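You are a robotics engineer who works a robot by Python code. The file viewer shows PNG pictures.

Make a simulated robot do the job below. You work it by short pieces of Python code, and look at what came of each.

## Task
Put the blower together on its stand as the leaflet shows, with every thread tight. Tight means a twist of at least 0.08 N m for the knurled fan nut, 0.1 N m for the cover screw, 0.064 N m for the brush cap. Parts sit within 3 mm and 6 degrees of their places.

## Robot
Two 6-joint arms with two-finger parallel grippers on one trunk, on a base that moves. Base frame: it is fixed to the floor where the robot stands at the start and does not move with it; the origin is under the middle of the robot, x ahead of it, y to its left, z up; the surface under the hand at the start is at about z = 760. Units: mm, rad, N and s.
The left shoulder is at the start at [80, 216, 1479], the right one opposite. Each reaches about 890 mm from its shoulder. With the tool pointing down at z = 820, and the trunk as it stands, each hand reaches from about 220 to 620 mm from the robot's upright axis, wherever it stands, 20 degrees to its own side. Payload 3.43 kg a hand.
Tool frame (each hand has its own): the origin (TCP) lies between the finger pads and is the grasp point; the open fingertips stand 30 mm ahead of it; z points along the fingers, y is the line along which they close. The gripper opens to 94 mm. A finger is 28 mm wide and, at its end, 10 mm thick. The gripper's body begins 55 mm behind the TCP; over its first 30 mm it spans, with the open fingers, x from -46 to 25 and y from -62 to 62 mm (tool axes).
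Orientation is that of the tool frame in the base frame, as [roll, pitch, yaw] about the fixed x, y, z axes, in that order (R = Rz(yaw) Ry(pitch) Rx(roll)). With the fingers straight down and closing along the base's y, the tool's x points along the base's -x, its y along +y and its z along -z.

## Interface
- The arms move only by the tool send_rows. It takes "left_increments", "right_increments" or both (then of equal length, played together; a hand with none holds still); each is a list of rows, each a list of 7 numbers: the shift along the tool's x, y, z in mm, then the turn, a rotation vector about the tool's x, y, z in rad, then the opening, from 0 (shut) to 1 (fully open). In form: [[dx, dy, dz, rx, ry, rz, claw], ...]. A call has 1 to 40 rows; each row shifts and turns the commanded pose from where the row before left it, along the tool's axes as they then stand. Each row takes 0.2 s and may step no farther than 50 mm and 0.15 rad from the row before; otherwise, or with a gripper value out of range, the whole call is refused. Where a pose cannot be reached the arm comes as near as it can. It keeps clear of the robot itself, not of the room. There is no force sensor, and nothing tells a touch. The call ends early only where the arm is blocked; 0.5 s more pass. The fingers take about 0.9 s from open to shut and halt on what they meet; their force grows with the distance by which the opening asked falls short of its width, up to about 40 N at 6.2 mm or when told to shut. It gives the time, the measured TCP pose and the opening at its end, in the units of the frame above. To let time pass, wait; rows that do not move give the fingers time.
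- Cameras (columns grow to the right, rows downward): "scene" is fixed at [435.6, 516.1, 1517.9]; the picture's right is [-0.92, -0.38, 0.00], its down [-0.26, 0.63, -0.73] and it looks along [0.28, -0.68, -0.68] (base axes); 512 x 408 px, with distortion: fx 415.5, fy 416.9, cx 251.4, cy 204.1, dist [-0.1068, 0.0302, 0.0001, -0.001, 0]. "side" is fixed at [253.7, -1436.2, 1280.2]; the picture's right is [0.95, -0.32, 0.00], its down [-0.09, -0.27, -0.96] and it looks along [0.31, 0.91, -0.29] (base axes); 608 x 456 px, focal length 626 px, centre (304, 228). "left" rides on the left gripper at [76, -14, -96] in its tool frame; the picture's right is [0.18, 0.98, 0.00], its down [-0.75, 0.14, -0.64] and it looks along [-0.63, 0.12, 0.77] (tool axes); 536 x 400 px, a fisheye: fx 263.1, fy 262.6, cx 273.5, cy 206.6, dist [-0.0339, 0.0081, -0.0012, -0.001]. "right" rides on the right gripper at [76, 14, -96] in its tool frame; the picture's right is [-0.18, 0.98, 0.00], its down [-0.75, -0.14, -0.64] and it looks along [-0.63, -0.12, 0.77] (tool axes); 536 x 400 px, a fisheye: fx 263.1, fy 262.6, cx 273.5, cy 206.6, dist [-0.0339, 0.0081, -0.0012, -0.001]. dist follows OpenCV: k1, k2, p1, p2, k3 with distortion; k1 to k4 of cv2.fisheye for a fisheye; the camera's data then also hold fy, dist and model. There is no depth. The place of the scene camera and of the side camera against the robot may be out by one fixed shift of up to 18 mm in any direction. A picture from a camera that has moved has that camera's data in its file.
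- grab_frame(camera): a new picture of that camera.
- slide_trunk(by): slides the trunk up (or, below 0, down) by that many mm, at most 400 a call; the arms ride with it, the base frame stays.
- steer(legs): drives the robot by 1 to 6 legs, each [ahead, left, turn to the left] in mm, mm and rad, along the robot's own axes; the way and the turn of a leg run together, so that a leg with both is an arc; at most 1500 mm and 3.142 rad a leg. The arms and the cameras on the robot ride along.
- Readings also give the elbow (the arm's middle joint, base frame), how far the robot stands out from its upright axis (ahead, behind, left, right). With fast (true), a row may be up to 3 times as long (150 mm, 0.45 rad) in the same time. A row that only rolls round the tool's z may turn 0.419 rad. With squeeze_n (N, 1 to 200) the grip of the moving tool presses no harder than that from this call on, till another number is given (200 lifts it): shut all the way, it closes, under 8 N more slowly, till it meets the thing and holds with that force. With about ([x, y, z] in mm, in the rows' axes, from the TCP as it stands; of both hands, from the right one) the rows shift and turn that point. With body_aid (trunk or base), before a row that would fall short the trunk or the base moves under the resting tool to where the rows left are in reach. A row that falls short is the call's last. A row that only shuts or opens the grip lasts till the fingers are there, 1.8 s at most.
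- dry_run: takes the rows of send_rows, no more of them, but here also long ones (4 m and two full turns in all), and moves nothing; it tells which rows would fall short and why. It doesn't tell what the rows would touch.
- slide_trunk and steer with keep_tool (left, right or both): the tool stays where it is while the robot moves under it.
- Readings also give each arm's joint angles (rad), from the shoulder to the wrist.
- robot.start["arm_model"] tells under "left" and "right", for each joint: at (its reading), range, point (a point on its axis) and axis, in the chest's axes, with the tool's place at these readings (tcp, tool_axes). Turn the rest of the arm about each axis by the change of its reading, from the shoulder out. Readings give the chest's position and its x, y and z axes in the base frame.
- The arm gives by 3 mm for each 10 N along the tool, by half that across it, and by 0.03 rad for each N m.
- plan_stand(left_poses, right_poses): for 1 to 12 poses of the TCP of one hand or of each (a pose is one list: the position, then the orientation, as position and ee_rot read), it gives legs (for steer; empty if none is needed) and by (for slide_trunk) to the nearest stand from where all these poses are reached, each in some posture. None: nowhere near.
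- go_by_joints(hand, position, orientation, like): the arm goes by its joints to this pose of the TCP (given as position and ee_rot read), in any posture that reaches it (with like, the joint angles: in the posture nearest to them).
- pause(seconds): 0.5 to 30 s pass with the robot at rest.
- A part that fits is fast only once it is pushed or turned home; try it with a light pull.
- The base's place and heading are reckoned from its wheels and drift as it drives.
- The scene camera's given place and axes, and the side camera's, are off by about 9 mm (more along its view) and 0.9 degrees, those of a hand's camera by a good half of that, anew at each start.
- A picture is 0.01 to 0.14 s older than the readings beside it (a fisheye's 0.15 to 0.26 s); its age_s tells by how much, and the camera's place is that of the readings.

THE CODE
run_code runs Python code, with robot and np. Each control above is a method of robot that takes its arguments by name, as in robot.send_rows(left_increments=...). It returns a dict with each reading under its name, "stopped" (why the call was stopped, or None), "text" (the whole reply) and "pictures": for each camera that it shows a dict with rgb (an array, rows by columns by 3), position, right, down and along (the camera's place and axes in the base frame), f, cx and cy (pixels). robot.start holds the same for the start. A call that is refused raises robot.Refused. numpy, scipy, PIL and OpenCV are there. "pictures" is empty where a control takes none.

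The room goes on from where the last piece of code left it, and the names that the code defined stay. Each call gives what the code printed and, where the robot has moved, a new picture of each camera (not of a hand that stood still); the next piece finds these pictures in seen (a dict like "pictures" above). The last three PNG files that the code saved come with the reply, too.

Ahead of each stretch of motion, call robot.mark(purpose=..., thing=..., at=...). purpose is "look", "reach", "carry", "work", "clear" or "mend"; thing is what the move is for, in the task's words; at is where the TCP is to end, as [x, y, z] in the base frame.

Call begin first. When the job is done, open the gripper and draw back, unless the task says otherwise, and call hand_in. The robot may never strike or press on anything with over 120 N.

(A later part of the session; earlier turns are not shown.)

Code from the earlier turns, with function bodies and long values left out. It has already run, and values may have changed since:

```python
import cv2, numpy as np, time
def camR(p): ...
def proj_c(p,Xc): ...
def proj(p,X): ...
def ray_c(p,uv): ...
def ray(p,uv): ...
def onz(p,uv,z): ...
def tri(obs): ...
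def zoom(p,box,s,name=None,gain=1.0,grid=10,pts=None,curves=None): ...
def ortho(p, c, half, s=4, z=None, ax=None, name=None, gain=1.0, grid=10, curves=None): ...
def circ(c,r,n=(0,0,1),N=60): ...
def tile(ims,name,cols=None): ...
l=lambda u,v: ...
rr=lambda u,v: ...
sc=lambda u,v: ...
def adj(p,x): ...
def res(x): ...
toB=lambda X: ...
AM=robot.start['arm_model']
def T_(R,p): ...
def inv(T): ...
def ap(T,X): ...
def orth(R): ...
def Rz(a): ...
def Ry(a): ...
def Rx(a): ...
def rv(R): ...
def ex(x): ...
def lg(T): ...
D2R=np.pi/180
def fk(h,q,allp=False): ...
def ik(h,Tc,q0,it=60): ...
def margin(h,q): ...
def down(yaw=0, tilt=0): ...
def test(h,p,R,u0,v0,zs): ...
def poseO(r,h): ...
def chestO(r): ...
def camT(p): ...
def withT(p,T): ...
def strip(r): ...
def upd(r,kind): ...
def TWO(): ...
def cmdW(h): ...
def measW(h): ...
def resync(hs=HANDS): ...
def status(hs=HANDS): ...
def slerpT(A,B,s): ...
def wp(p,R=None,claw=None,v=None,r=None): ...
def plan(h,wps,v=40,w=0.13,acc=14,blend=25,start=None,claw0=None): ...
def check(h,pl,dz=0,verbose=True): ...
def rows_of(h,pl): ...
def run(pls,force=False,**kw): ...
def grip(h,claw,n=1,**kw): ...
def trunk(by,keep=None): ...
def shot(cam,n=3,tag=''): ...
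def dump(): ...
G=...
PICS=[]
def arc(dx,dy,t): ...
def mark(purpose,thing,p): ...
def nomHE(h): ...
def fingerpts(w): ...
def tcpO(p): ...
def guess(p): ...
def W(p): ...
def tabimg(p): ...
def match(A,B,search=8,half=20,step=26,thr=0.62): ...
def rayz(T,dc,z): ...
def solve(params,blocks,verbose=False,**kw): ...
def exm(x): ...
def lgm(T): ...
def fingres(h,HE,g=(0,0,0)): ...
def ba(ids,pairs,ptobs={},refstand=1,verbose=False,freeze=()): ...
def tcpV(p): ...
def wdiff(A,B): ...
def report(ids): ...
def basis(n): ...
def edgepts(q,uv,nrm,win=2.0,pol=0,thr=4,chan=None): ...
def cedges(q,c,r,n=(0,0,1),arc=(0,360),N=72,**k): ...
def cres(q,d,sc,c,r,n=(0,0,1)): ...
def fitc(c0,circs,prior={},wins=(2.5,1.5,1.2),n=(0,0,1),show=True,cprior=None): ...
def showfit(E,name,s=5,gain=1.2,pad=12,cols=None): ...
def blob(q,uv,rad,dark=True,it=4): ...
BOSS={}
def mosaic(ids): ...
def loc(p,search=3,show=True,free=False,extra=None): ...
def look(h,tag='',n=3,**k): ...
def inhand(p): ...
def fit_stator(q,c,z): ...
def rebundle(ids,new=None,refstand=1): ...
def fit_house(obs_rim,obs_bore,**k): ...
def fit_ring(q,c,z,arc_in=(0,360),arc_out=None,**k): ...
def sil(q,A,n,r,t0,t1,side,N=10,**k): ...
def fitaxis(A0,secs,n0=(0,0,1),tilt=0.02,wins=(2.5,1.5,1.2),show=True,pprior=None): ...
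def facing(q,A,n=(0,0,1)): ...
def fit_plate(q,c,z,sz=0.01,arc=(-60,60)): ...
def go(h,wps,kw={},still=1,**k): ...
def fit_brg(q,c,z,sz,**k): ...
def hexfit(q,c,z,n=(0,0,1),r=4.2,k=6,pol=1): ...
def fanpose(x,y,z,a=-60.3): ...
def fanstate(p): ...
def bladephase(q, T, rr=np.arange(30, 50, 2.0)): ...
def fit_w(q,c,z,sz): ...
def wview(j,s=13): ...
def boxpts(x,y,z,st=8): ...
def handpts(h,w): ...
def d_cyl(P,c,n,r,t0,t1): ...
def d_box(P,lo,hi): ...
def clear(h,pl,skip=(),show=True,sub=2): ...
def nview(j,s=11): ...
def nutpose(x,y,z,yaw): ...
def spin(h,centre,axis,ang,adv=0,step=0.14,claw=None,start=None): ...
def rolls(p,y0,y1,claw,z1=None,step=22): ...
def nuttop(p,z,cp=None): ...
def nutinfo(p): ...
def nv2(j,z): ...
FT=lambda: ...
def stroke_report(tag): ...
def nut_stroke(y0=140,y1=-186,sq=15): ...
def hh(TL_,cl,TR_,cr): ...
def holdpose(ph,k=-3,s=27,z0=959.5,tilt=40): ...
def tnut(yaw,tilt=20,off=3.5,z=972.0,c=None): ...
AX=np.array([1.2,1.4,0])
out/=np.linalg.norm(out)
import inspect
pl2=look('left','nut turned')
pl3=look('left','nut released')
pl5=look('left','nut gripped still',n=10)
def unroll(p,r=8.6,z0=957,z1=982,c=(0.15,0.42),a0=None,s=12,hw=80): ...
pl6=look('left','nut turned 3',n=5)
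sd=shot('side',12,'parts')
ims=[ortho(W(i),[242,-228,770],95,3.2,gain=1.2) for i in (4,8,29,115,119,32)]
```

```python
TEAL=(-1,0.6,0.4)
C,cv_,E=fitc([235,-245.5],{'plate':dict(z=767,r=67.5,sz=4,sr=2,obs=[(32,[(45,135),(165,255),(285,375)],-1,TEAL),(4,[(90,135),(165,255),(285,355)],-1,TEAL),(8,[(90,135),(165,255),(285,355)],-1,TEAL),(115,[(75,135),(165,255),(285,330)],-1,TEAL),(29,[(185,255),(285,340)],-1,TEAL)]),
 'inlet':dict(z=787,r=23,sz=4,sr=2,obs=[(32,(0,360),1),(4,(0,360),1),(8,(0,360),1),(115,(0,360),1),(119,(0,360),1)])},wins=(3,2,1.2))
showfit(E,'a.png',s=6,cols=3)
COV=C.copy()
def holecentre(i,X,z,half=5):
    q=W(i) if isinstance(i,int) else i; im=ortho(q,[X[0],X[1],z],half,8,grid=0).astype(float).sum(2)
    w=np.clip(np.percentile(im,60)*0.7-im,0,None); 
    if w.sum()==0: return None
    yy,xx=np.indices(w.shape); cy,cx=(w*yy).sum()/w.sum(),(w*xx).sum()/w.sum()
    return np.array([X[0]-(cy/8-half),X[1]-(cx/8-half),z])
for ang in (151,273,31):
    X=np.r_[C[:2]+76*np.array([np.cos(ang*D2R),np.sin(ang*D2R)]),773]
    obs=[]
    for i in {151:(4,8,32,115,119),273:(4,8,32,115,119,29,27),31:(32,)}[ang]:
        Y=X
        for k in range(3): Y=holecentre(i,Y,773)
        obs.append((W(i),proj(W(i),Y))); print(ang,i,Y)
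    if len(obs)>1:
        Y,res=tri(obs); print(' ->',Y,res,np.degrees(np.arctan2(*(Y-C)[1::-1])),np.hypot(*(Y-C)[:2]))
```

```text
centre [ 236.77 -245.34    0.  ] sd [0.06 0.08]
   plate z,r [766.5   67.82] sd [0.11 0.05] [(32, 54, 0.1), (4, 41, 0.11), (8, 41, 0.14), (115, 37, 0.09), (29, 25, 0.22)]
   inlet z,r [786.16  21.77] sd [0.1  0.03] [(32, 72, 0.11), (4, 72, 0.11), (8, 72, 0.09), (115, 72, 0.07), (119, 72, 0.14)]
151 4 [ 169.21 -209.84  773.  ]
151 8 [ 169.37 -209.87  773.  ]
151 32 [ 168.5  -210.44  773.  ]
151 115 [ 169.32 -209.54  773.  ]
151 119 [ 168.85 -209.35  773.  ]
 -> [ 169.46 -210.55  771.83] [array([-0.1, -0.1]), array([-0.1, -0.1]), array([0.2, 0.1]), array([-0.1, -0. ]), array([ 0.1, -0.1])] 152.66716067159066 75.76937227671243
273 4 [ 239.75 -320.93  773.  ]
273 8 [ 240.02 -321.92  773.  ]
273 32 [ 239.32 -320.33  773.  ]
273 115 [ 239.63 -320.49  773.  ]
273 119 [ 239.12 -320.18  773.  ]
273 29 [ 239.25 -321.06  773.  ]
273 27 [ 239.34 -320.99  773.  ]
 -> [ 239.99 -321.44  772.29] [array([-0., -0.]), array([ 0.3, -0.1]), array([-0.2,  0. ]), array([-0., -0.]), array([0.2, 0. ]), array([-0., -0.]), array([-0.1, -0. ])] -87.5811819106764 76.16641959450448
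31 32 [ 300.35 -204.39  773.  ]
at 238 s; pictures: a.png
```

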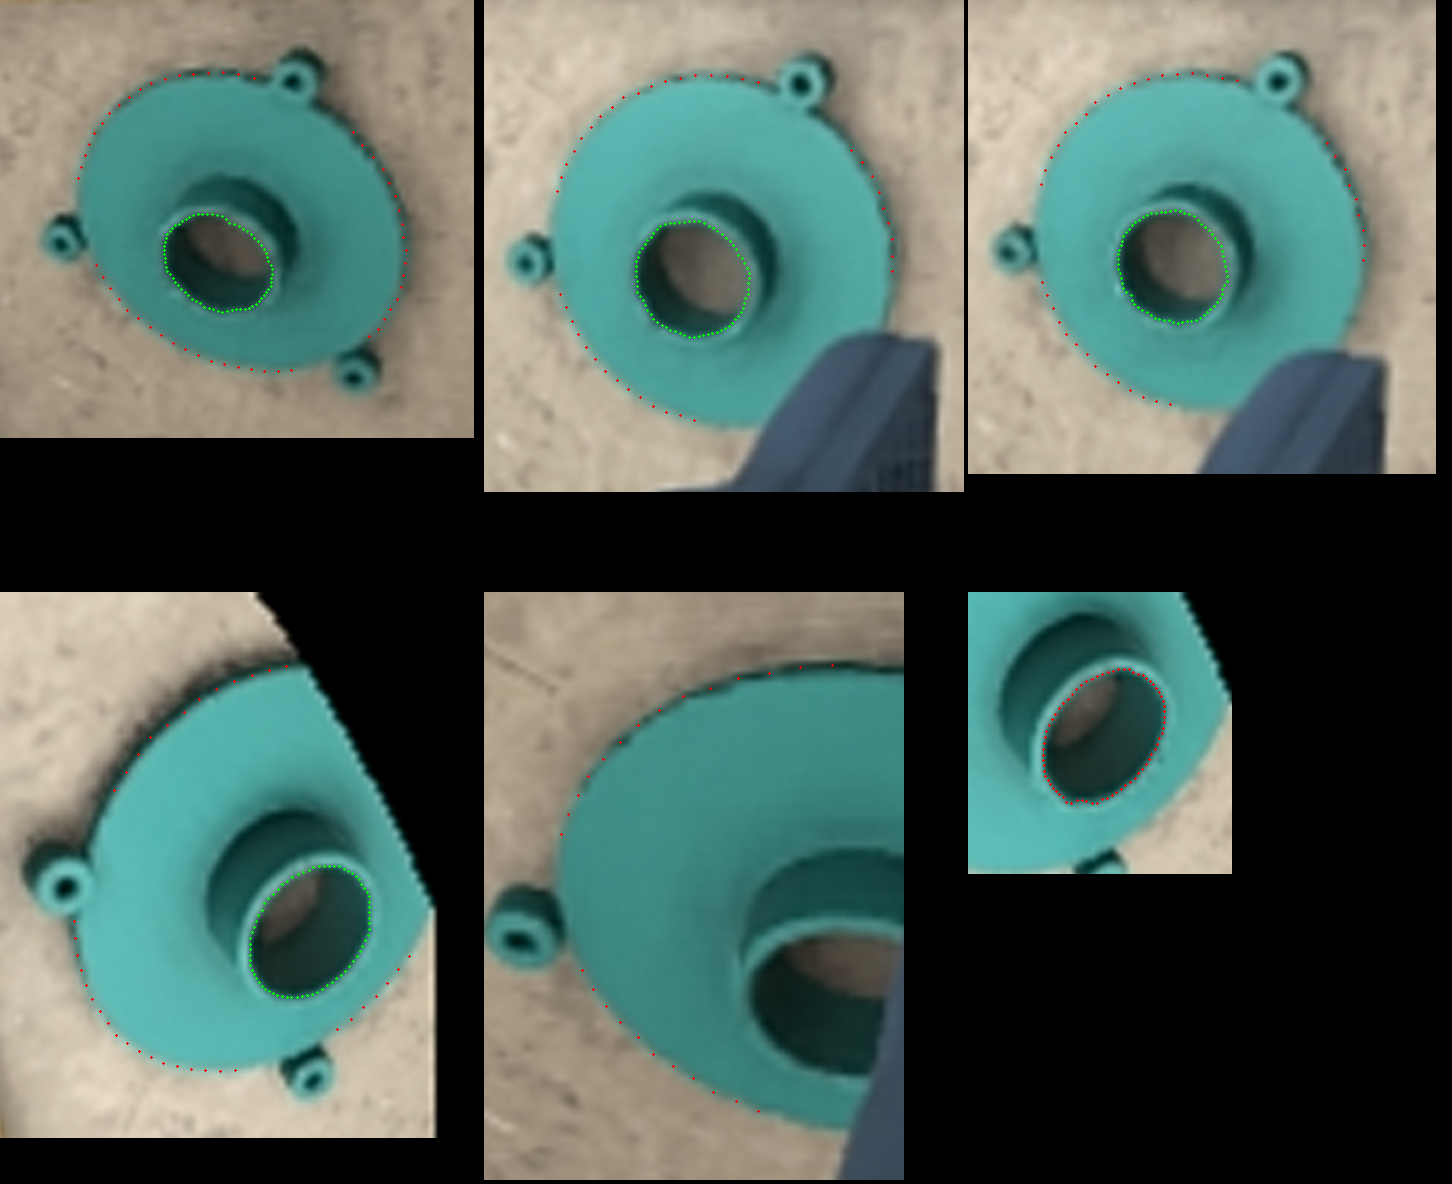

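```python
for b,ids in (('b1',(111,113,109,122,116)),('b2',(117,115,122,120,111)),('b3',(116,118,112,122))):
    X=BOSS[b]
    print(b,[ (i,holecentre(i,holecentre(i,X,971.7),971.7)[:2]) for i in ids if holecentre(i,X,971.7) is not None])
ims=[ortho(W(i),[BOSS[b][0],BOSS[b][1],971.7],12,14,gain=1.3,grid=5) for b,i in (('b1',111),('b1',113),('b1',122),('b2',117),('b2',122),('b2',111),('b3',116),('b3',118),('b3',122))]
tile(ims,'a.png',3)
def reach(h,p,R,u0,v0,zc,hd=0,q0=None):
    Cc=T_(Rz(hd*D2R),[u0,v0,zc]); q=np.array(q0 if q0 is not None else ([-0.1,0.1,0,1.3,0.1,-1.3,0] ))
    q,e=ik(h,inv(Cc)@T_(R,p),q,it=150); m=margin(h,q)
    return round(e,1),round(float(m[0]),2),m[1],q.round(2)
for zc in (1507,1400,1330,1300,1270):
    print(zc,'cover',reach('right',[236.8,-245.3,800],down(32.5),-435,-35,zc),'place',reach('right',[0,0,1008],down(29.4),-435,-35,zc))
for p in ([67,-249,813],[67,-298,813],[66,-348,813],[-65,38,1045],[66,38,1045],[0,-76,1045],[0,0,1030]):
    print(p,reach('right',p,down(0),-435,-35,1507))
```

```text
b1 [(111, array([-65.91,  38.02])), (113, array([-65.89,  37.93])), (109, array([-65.95,  38.02])), (122, array([-67.11,  37.94])), (116, array([-67.53,  42.68]))]
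b2 [(117, array([65.93, 37.23])), (115, array([65.89, 37.14])), (122, array([65.45, 37.3 ])), (120, array([66.34, 36.91])), (111, array([65.95, 37.7 ]))]
b3 [(116, array([  0.91, -75.27])), (118, array([  1.08, -75.19])), (112, array([  1.05, -75.19])), (122, array([ -1.25, -77.49]))]
1507 cover (np.float64(92.3), 0.07, 3, array([-0.01,  0.82,  0.  ,  0.1 , -0.  , -0.9 , -0.56])) place (np.float64(0.0), 0.16, 5, array([-0.61,  0.23,  0.  ,  1.61,  0.  , -1.84,  0.1 ]))
1400 cover (np.float64(30.5), 0.1, 3, array([-0.01,  0.92,  0.  ,  0.13, -0.  , -1.04, -0.56])) place (np.float64(0.0), -0.15, 5, array([-0.61,  0.32,  0.  ,  1.84,  0.  , -2.16,  0.1 ]))
1330 cover (np.float64(0.0), 0.5, 3, array([-0.01,  0.82,  0.  ,  0.53, -0.  , -1.35, -0.56])) place (np.float64(0.0), -0.35, 5, array([-0.61,  0.43,  0.  ,  1.93,  0.  , -2.35,  0.1 ]))
1300 cover (np.float64(0.0), 0.51, 5, array([-0.01,  0.77,  0.  ,  0.73,  0.  , -1.5 , -0.56])) place (np.float64(0.0), -0.43, 5, array([-0.61,  0.48,  0.  ,  1.95,  0.  , -2.43,  0.1 ]))
1270 cover (np.float64(0.0), 0.4, 5, array([-0.01,  0.75,  0.  ,  0.86,  0.  , -1.61, -0.56])) place (np.float64(0.0), -0.5, 5, array([-0.61,  0.54,  0.  ,  1.97,  0.  , -2.51,  0.1 ]))
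[67, -249, 813] (np.float64(0.0), 0.82, 5, array([-0.  ,  0.3 ,  0.  ,  0.89, -0.  , -1.19,  0.  ]))
[67, -298, 813] (np.float64(0.0), 0.83, 5, array([ 0.11,  0.31,  0.  ,  0.87, -0.  , -1.18, -0.11]))
[66, -348, 813] (np.float64(0.0), 0.79, 3, array([ 0.23,  0.34,  0.  ,  0.82, -0.  , -1.16, -0.23]))
[-65, 38, 1045] (np.float64(0.0), 0.03, 5, array([-0.78,  0.19,  0.  ,  1.79,  0.  , -1.98,  0.78]))
[66, 38, 1045] (np.float64(0.0), 0.16, 5, array([-0.6 ,  0.46,  0.  ,  1.38,  0.  , -1.85,  0.6 ]))
[0, -76, 1045] (np.float64(0.0), 0.02, 5, array([-0.46,  0.15,  0.  ,  1.84,  0.  , -1.99,  0.46]))
[0, 0, 1030] (np.float64(0.0), 0.1, 5, array([-0.61,  0.24,  0.  ,  1.67,  0.  , -1.91,  0.61]))
at 238 s; pictures: a.png
```

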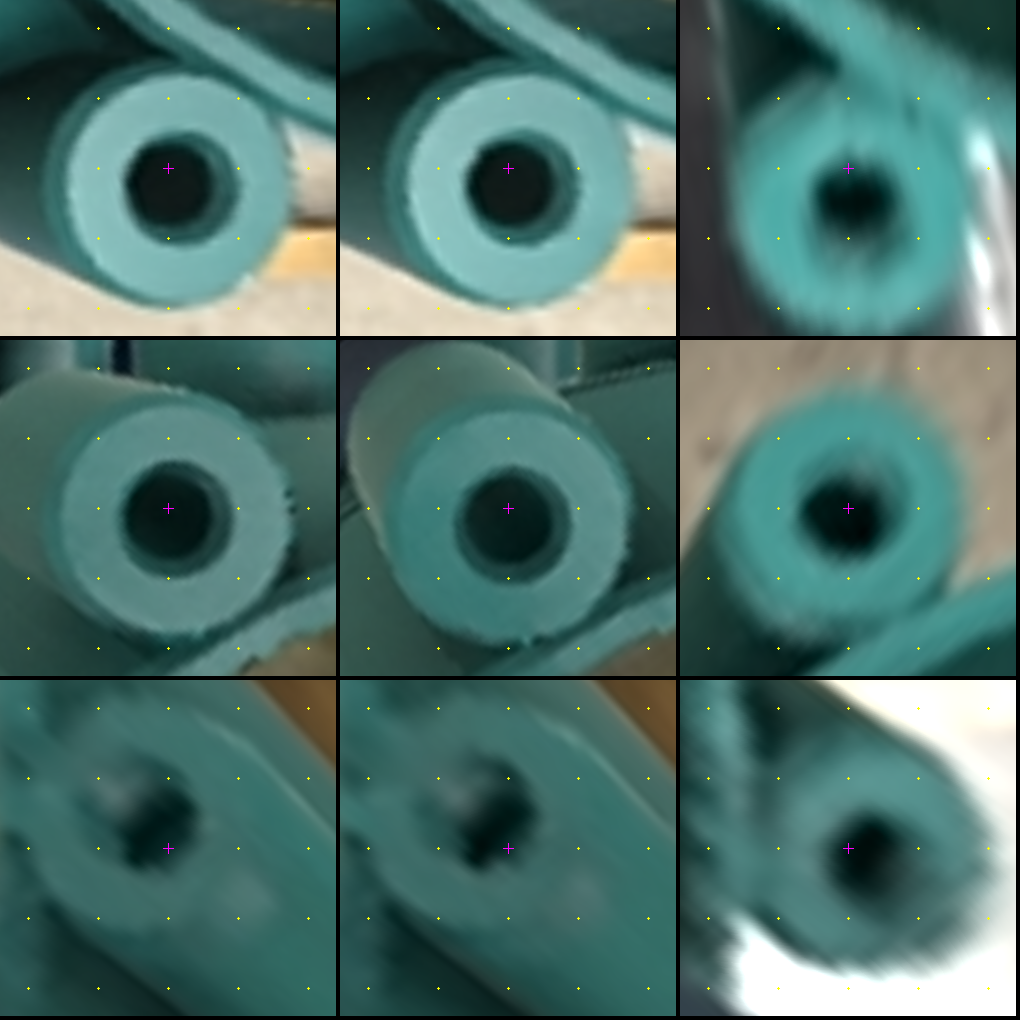

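```python
BS={}
for b,c0,ids in (('b1',(-65.8,37.6),(111,113,109,122,117,107)),('b2',(65.8,37.2),(117,115,122,120,111)),('b3',(-0.6,-76),(116,118,112,122,32,42))):
    obs=[(i,(0,360),1) for i in ids]
    C_,cc,E=fitc(c0,{'hole':dict(z=972.2,r=3.9,sz=2,sr=0.3,obs=obs)},wins=(2,1.5,1.2))
    BS[b]=np.r_[C_[:2],cc['hole'][0]]
    if b=='b3': showfit(E,'a.png',s=10,cols=3,gain=1.6)
print(BS)
P3=np.array(list(BS.values())); c=P3.mean(0); print(c,[ (round(np.degrees(np.arctan2(*(p-c)[1::-1]))%120,2),round(np.hypot(*(p-c)[:2]),2)) for p in P3])
```

```text
centre [-65.66  38.65   0.  ] sd [0.01 0.03]
   hole z,r [973.17   4.02] sd [0.03 0.01] [(111, 72, 0.14), (113, 69, 0.13), (109, 72, 0.1), (122, 39, 0.13), (117, 39, 0.28), (107, 72, 0.16)]
centre [65.99 37.51  0.  ] sd [0.01 0.02]
   hole z,r [972.81   4.11] sd [0.04 0.01] [(117, 69, 0.21), (115, 72, 0.16), (122, 66, 0.32), (120, 41, 0.72), (111, 49, 0.44)]
centre [ -0.28 -76.29   0.  ] sd [0.02 0.03]
   hole z,r [972.29   2.85] sd [0.02 0.01] [(116, 72, 0.31), (118, 72, 0.47), (112, 70, 0.29), (122, 72, 0.2), (32, 69, 0.42), (42, 64, 0.56)]
{'b1': array([-65.66,  38.65, 973.17]), 'b2': array([ 65.99,  37.51, 972.81]), 'b3': array([ -0.28, -76.29, 972.29])}
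[  0.02  -0.04 972.76] [(np.float64(29.5), np.float64(76.23)), (np.float64(29.65), np.float64(75.92)), (np.float64(29.78), np.float64(76.25))]
at 238 s; pictures: a.png
```

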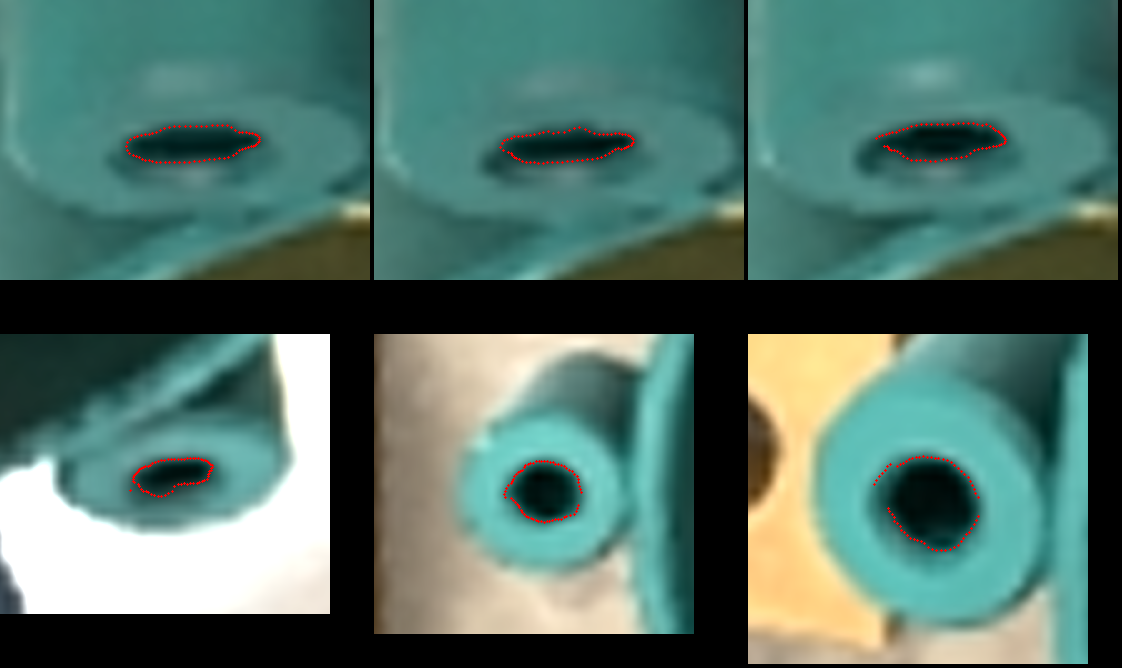

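```python
mark('clear','knurled fan nut and fan blade',cmdW('left')[:3,3])
grip('left',0,2)
pa=look('left','nut before release')
run({'left':[(cmdW('left'),0.27)]*3,'right':[(cmdW('right'),0.11)]*3},force=True)
pb=look('left','nut after release')
print('spring back',wdiff(tcpV(pb),tcpV(pa)))
TLc=cmdW('left'); TRc=cmdW('right')
pL=plan('left',[wp(TLc[:3,3]-TLc[:3,2]*25+[0,0,25],claw=0.27,v=20),wp([-20,150,1075],down(-95,10),0.5),wp([-211,480,1050],down(0),0.8)],v=45,blend=40)
pR=plan('right',[wp(TRc[:3,3]+out*8+[0,0,24],claw=0.11,v=14),wp([-20,-130,1050],down(60,20),0.4),wp([147,-206,1060],down(32.5),0.75)],v=40,blend=30)
check('left',pL);check('right',pR); clear('left',pL); clear('right',pR)
n=max(len(pL),len(pR)); print(min(hh(pL[min(i,len(pL)-1)][0],pL[min(i,len(pL)-1)][1],pR[min(i,len(pR)-1)][0],pR[min(i,len(pR)-1)][1]) for i in range(n)))
```

```text
pic 125 left n 120 rms 0.09 sd [0.18 0.16 0.11] tcp [  12.39    6.47 1000.14] vis-meas [ 1.  -0.5  0.9 -0.4  1.5 -1.1] vis-cmd [-1.2 -0.4  1.1 -1.4  0.7 -2.1]
pic 126 left n 114 rms 0.08 sd [0.19 0.16 0.12] tcp [ 11.45   7.17 999.56] vis-meas [ 0.1 -1.   0.1 -2.2  2.  -0.8] vis-cmd [-2.1  0.3  0.6 -1.5  2.  -2.6]
spring back [-0.94  0.7  -0.57 -0.04  1.27 -0.43]
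left rows 27 worst margin,joint,row (np.float64(-0.058), 5, 17) err 0.0 end q [ 0.82  0.07  0.    1.96 -0.   -2.03 -0.82]
right rows 13 worst margin,joint,row (np.float64(0.237), 5, 7) err 0.0 end q [-0.02  0.81  0.    0.81  0.   -1.62 -0.55]
left clearance {'volute': (26.8, 0), 'outlet': (37.6, 0)}
right clearance {'volute': (3.0, 0), 'bosses': (14.3, 0)}
6.790707264311728
at 240 s; pictures: scene, right, left, side
```

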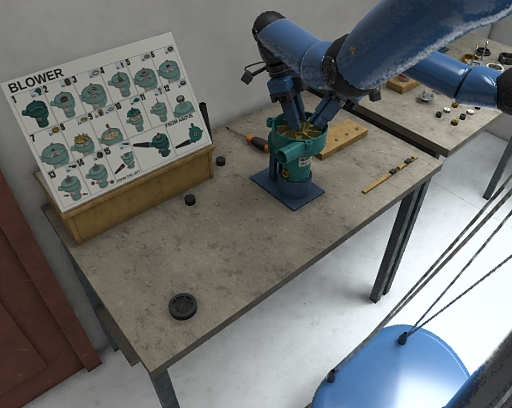

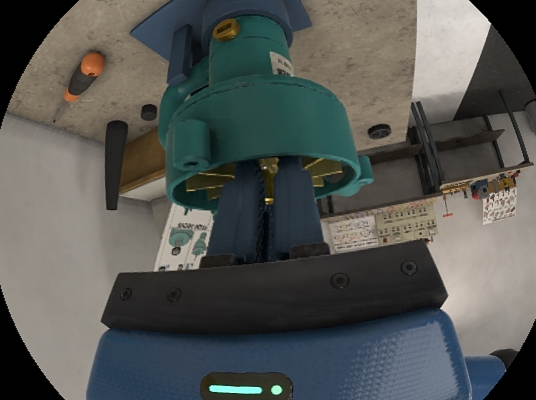

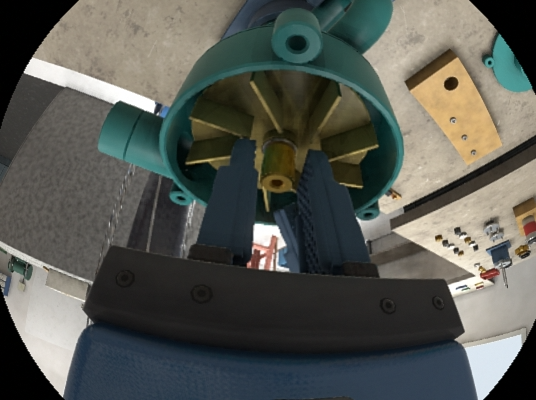

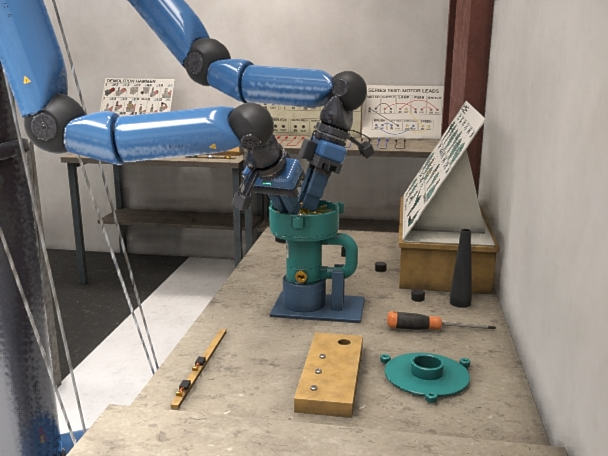

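```python
pc=look('left','nut after release',n=12)
for p in (PICS[111],PICS[113],pl2,pl3,pl5,pl6,pa,pc): print(p['id'],p['tag'],bladephase(W(p),FT()))
ims=[]
for p in (pl3,pc,pl5,pa):
    im,am=unroll(p,a0=38,z0=957,z1=986,hw=90); ims.append(np.clip(im*2.2,0,255).astype(np.uint8))
tile(ims,'a.png',2)
tile([zoom(p,(250,125,310,205),11,gain=2,grid=0) for p in (pl3,pc)],'b.png')
tile([ortho(W(p),[0.15,0.42,966.3],60,6,gain=2) for p in (pl3,pc)],'c.png')
```

```text
pic 127 left n 114 rms 0.08 sd [0.19 0.16 0.11] tcp [ 11.45   7.17 999.56] vis-meas [ 0.1 -1.   0.1 -2.2  2.  -0.8] vis-cmd [-2.1  0.3  0.6 -1.5  2.  -2.5]
111 right on blade -10.0
113 nut gripped -10.5
115 nut turned -12.75
117 nut released -11.75
120 nut gripped still -12.25
122 nut turned 3 -14.0
125 nut before release -7.25
127 nut after release -6.75
at 240 s; pictures: a.png, b.png, c.png
```

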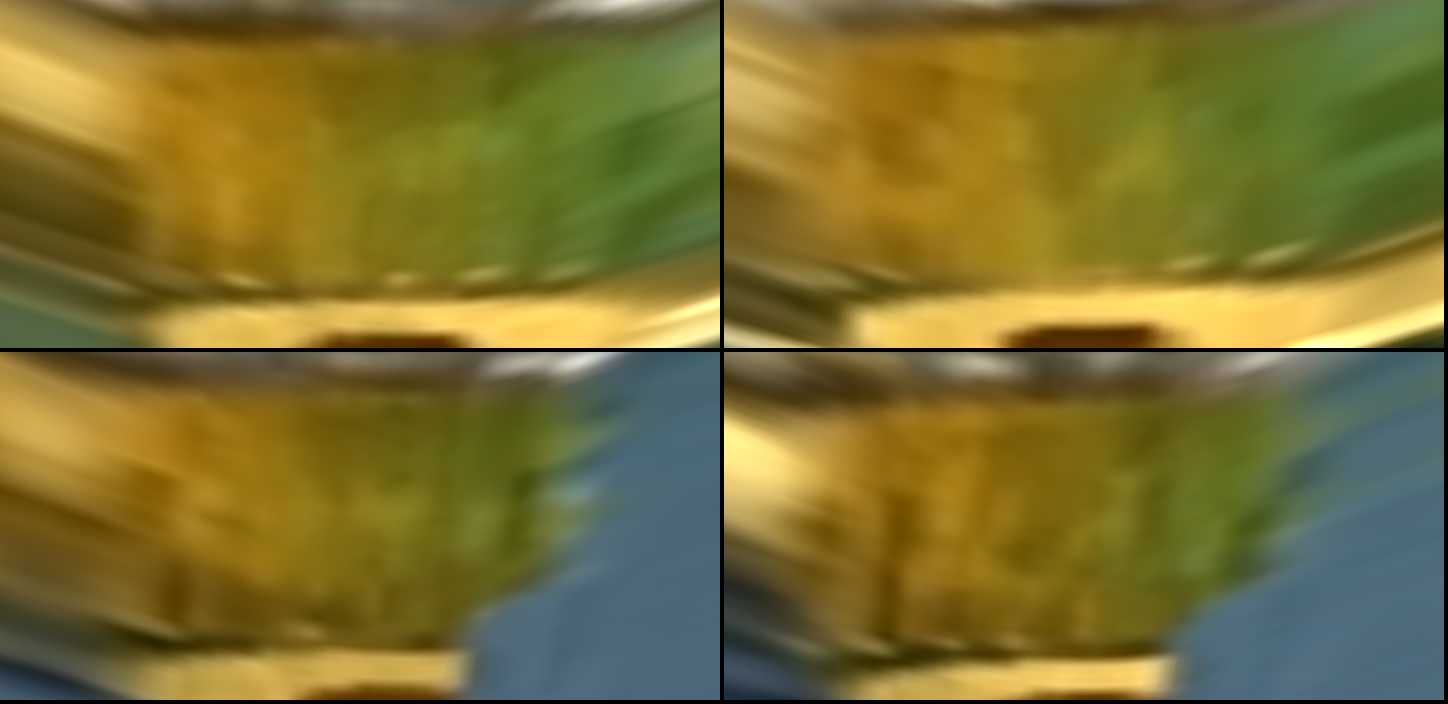

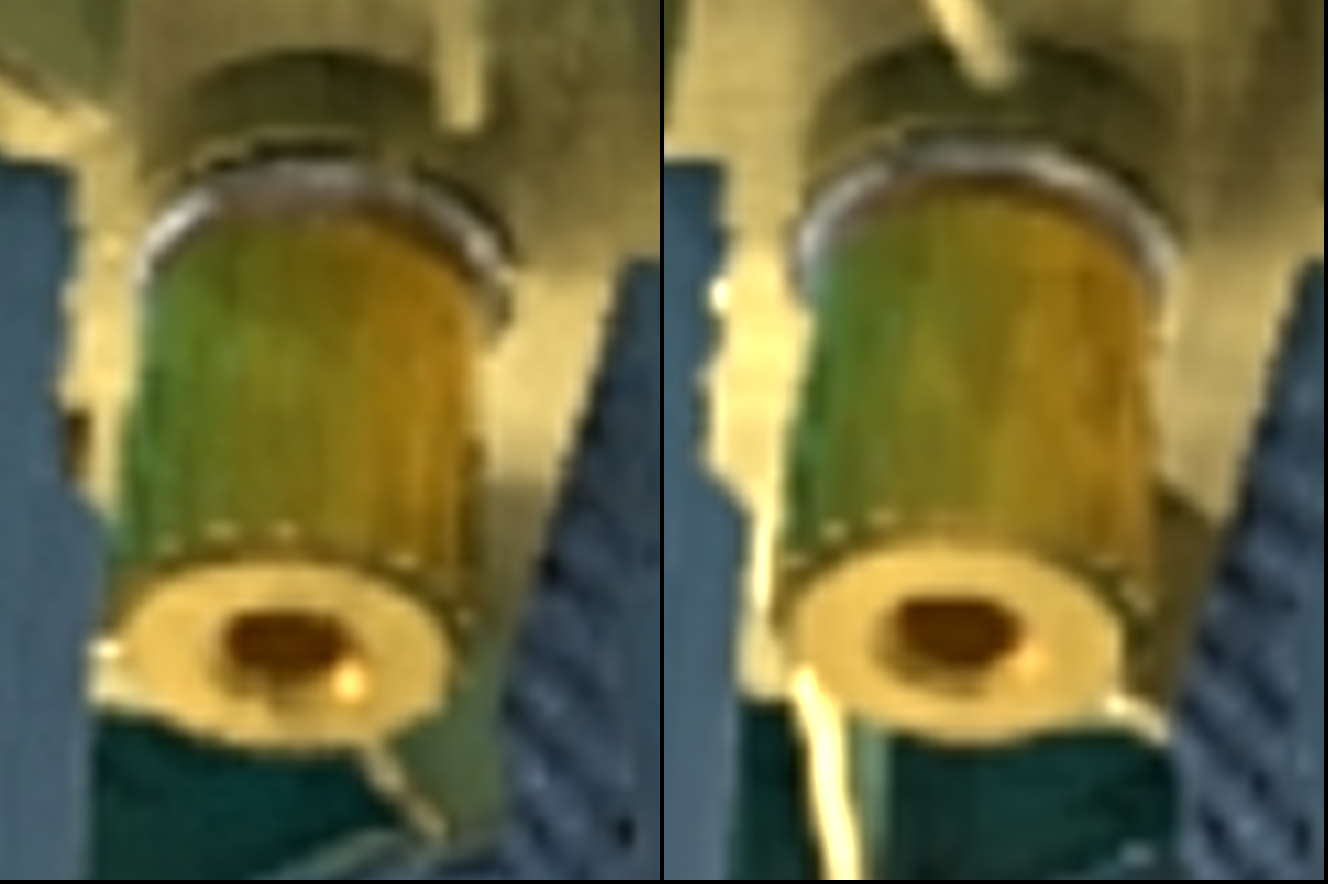

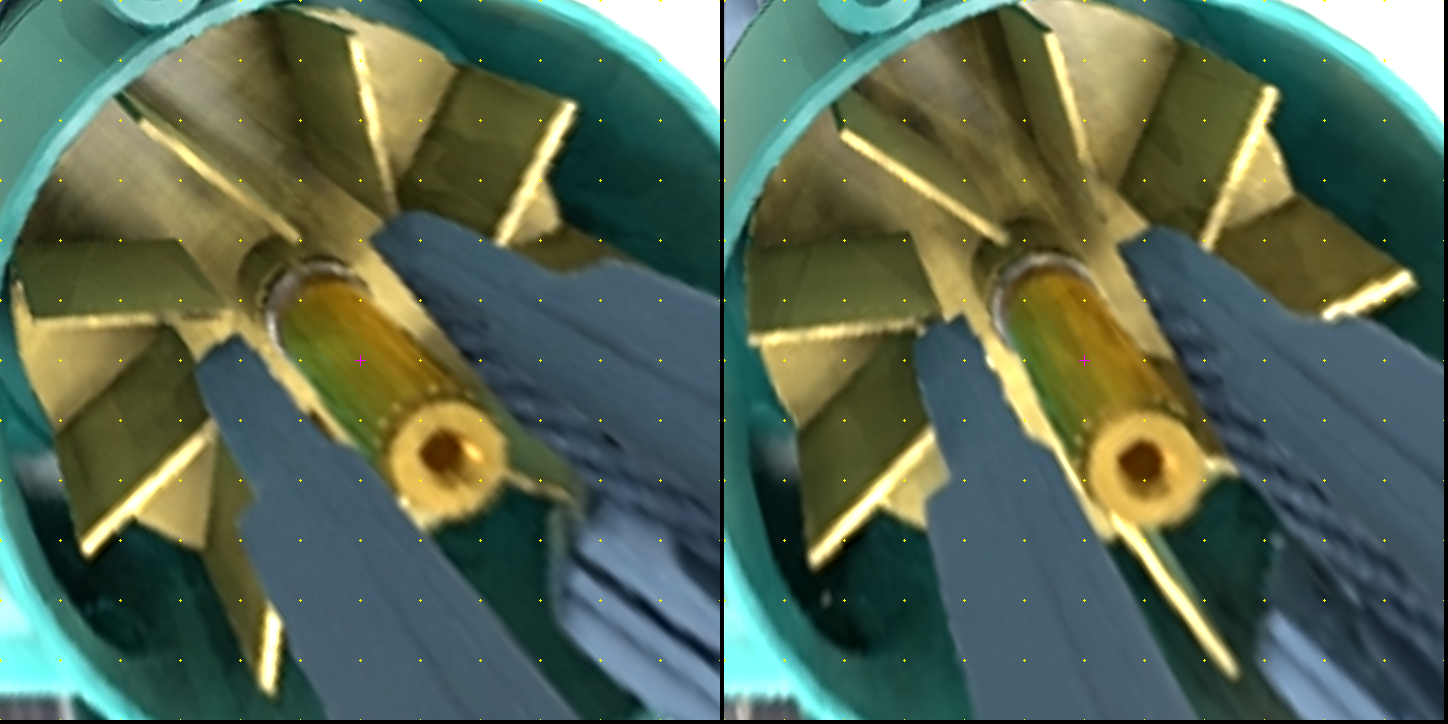

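```python
tile([ortho(W(p),[0.15,0.42,966.3],60,4,gain=2) for p in (113,115,117,120,122,125)],'a.png',3)
prn=look('right','released',n=5)
tile([zoom(PICS[i],(200,135,340,215),4.5,gain=1.6,grid=0) for i in (112,114,116,118,121,prn['id'])],'b.png',3)
for e in G['log'][-8:]: print(e['r']['time_s'],e['r']['left_grip_width'],e['r']['right_grip_width'],e['claw'],e['r']['left_joint angles'],e['r']['right_joint angles'])
```

```text
pic 128 right n 190 rms 0.11 sd [0.18 0.16 0.09] tcp [-25.94 -50.08 991.77] vis-meas [ 0.1 -0.1 -0.4  1.8  2.   0. ] vis-cmd [-0.6 -1.1 -0.2  1.8  4.1  3.8]
231.1 16.6 0.9 {'left': 0, 'right': 0} [-0.302, 0.6, 0.0, 0.976, 0.279, -1.784, -2.194] [-0.106, 0.115, 0.0, 1.566, 0.648, -1.408, -1.192]
232.1 24.6 0.8 {'left': 0.26, 'right': 0} [-0.302, 0.6, 0.0, 0.974, 0.279, -1.784, -2.196] [-0.105, 0.115, 0.0, 1.566, 0.646, -1.41, -1.194]
233.8 24.6 0.8 {'left': 0.26, 'right': 0} [-0.269, 0.414, 0.0, 1.283, 0.349, -1.688, -1.524] [-0.106, 0.117, 0.0, 1.564, 0.646, -1.408, -1.196]
235.4 17.1 0.9 {'left': 0, 'right': 0} [-0.267, 0.417, 0.0, 1.276, 0.354, -1.689, -1.525] [-0.106, 0.117, 0.0, 1.564, 0.646, -1.408, -1.194]
237.1 16.6 0.9 {'left': 0, 'right': 0} [-0.302, 0.602, 0.0, 0.974, 0.278, -1.782, -2.201] [-0.105, 0.117, 0.0, 1.566, 0.646, -1.414, -1.192]
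238.1 16.9 0.8 {'left': 0, 'right': 0} [-0.321, 0.649, 0.0, 0.887, 0.239, -1.792, -2.375] [-0.106, 0.117, 0.0, 1.566, 0.644, -1.415, -1.192]
238.6 16.9 0.8 {'left': 0, 'right': 0} [-0.321, 0.651, 0.0, 0.887, 0.237, -1.792, -2.379] [-0.105, 0.119, 0.0, 1.564, 0.646, -1.415, -1.197]
239.8 25.6 11.0 {'left': 0.27, 'right': 0.11} [-0.321, 0.649, 0.0, 0.887, 0.237, -1.794, -2.381] [-0.105, 0.119, 0.0, 1.562, 0.646, -1.415, -1.197]
at 240 s; pictures: a.png, b.png
```

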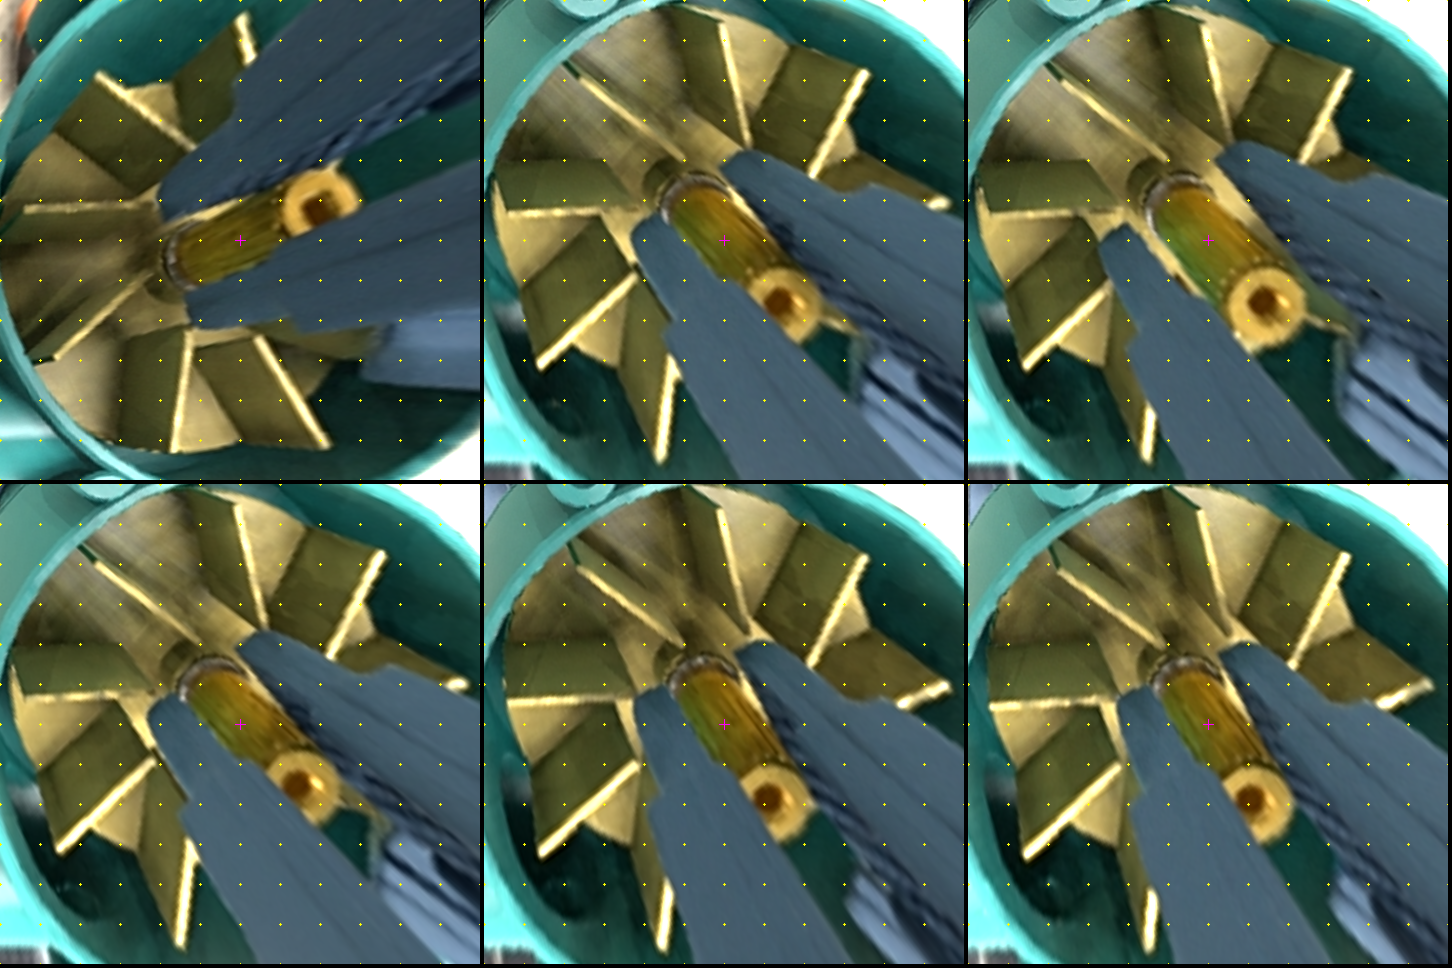

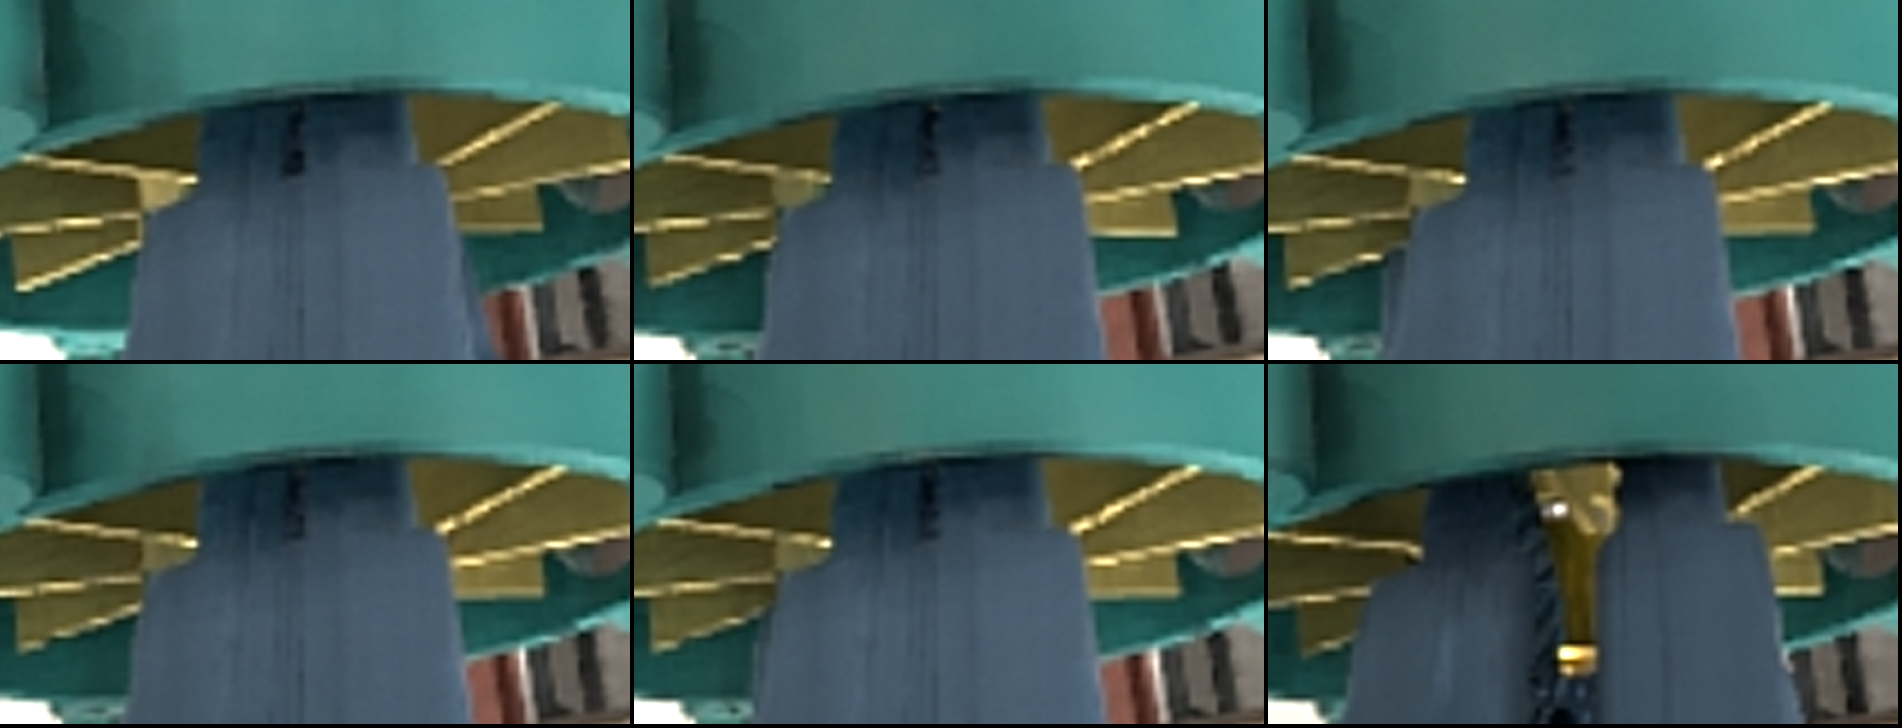

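```python
mark('work','knurled fan nut (check that it is tight)',cmdW('left')[:3,3])
run({'left':[(cmdW('left'),0)],'right':[(cmdW('right'),0)]},force=True,squeeze_n=34)
run({'left':[(cmdW('left'),0)]*2,'right':[(cmdW('right'),0)]*2},force=True)
seq=[(look('left','wind 0',n=6,show=False),look('right','wind 0',n=6,show=False))]
def rel(seq):
    a,b=seq[0]; c,d=seq[-1]
    dl=wdiff(tcpV(c),TWO()@c['cmd']['left'])-wdiff(tcpV(a),TWO()@a['cmd']['left']); dr=wdiff(tcpV(d),tcpV(b))
    print('left lag',dl.round(2),'right',dr.round(2),'tool y %.2f'%(tcpV(b)[:3,1]@dr[:3]),'grip',G['r']['left_grip_width'],c['nm'])
for k in range(2):
    fw=spin('left',AX,(0,0,1),-2.2*D2R,claw=0)
    run({'left':fw+[fw[-1]]*3})
    seq.append((look('left','wind',n=6,show=False),look('right','wind',n=6,show=False))); rel(seq)
tile([zoom(s[1],(170,135,340,215),3.8,gain=1.6,grid=0) for s in seq]+[zoom(s[0],(250,135,310,205),10,gain=2,grid=0) for s in seq],'a.png',3)
```

```text
left lag [ 0.28 -0.08 -0.01  0.22  1.27 -0.41] right [-0.02  0.08 -0.02  0.43 -0.11 -1.83] tool y 0.04 grip 16.5 126
left lag [ 0.17 -0.06  0.01 -0.57  1.74 -0.64] right [-0.03  0.14 -0.02  0.57  0.02 -1.67] tool y 0.07 grip 16.5 126
at 244 s; pictures: scene, right, left, side, a.png
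```

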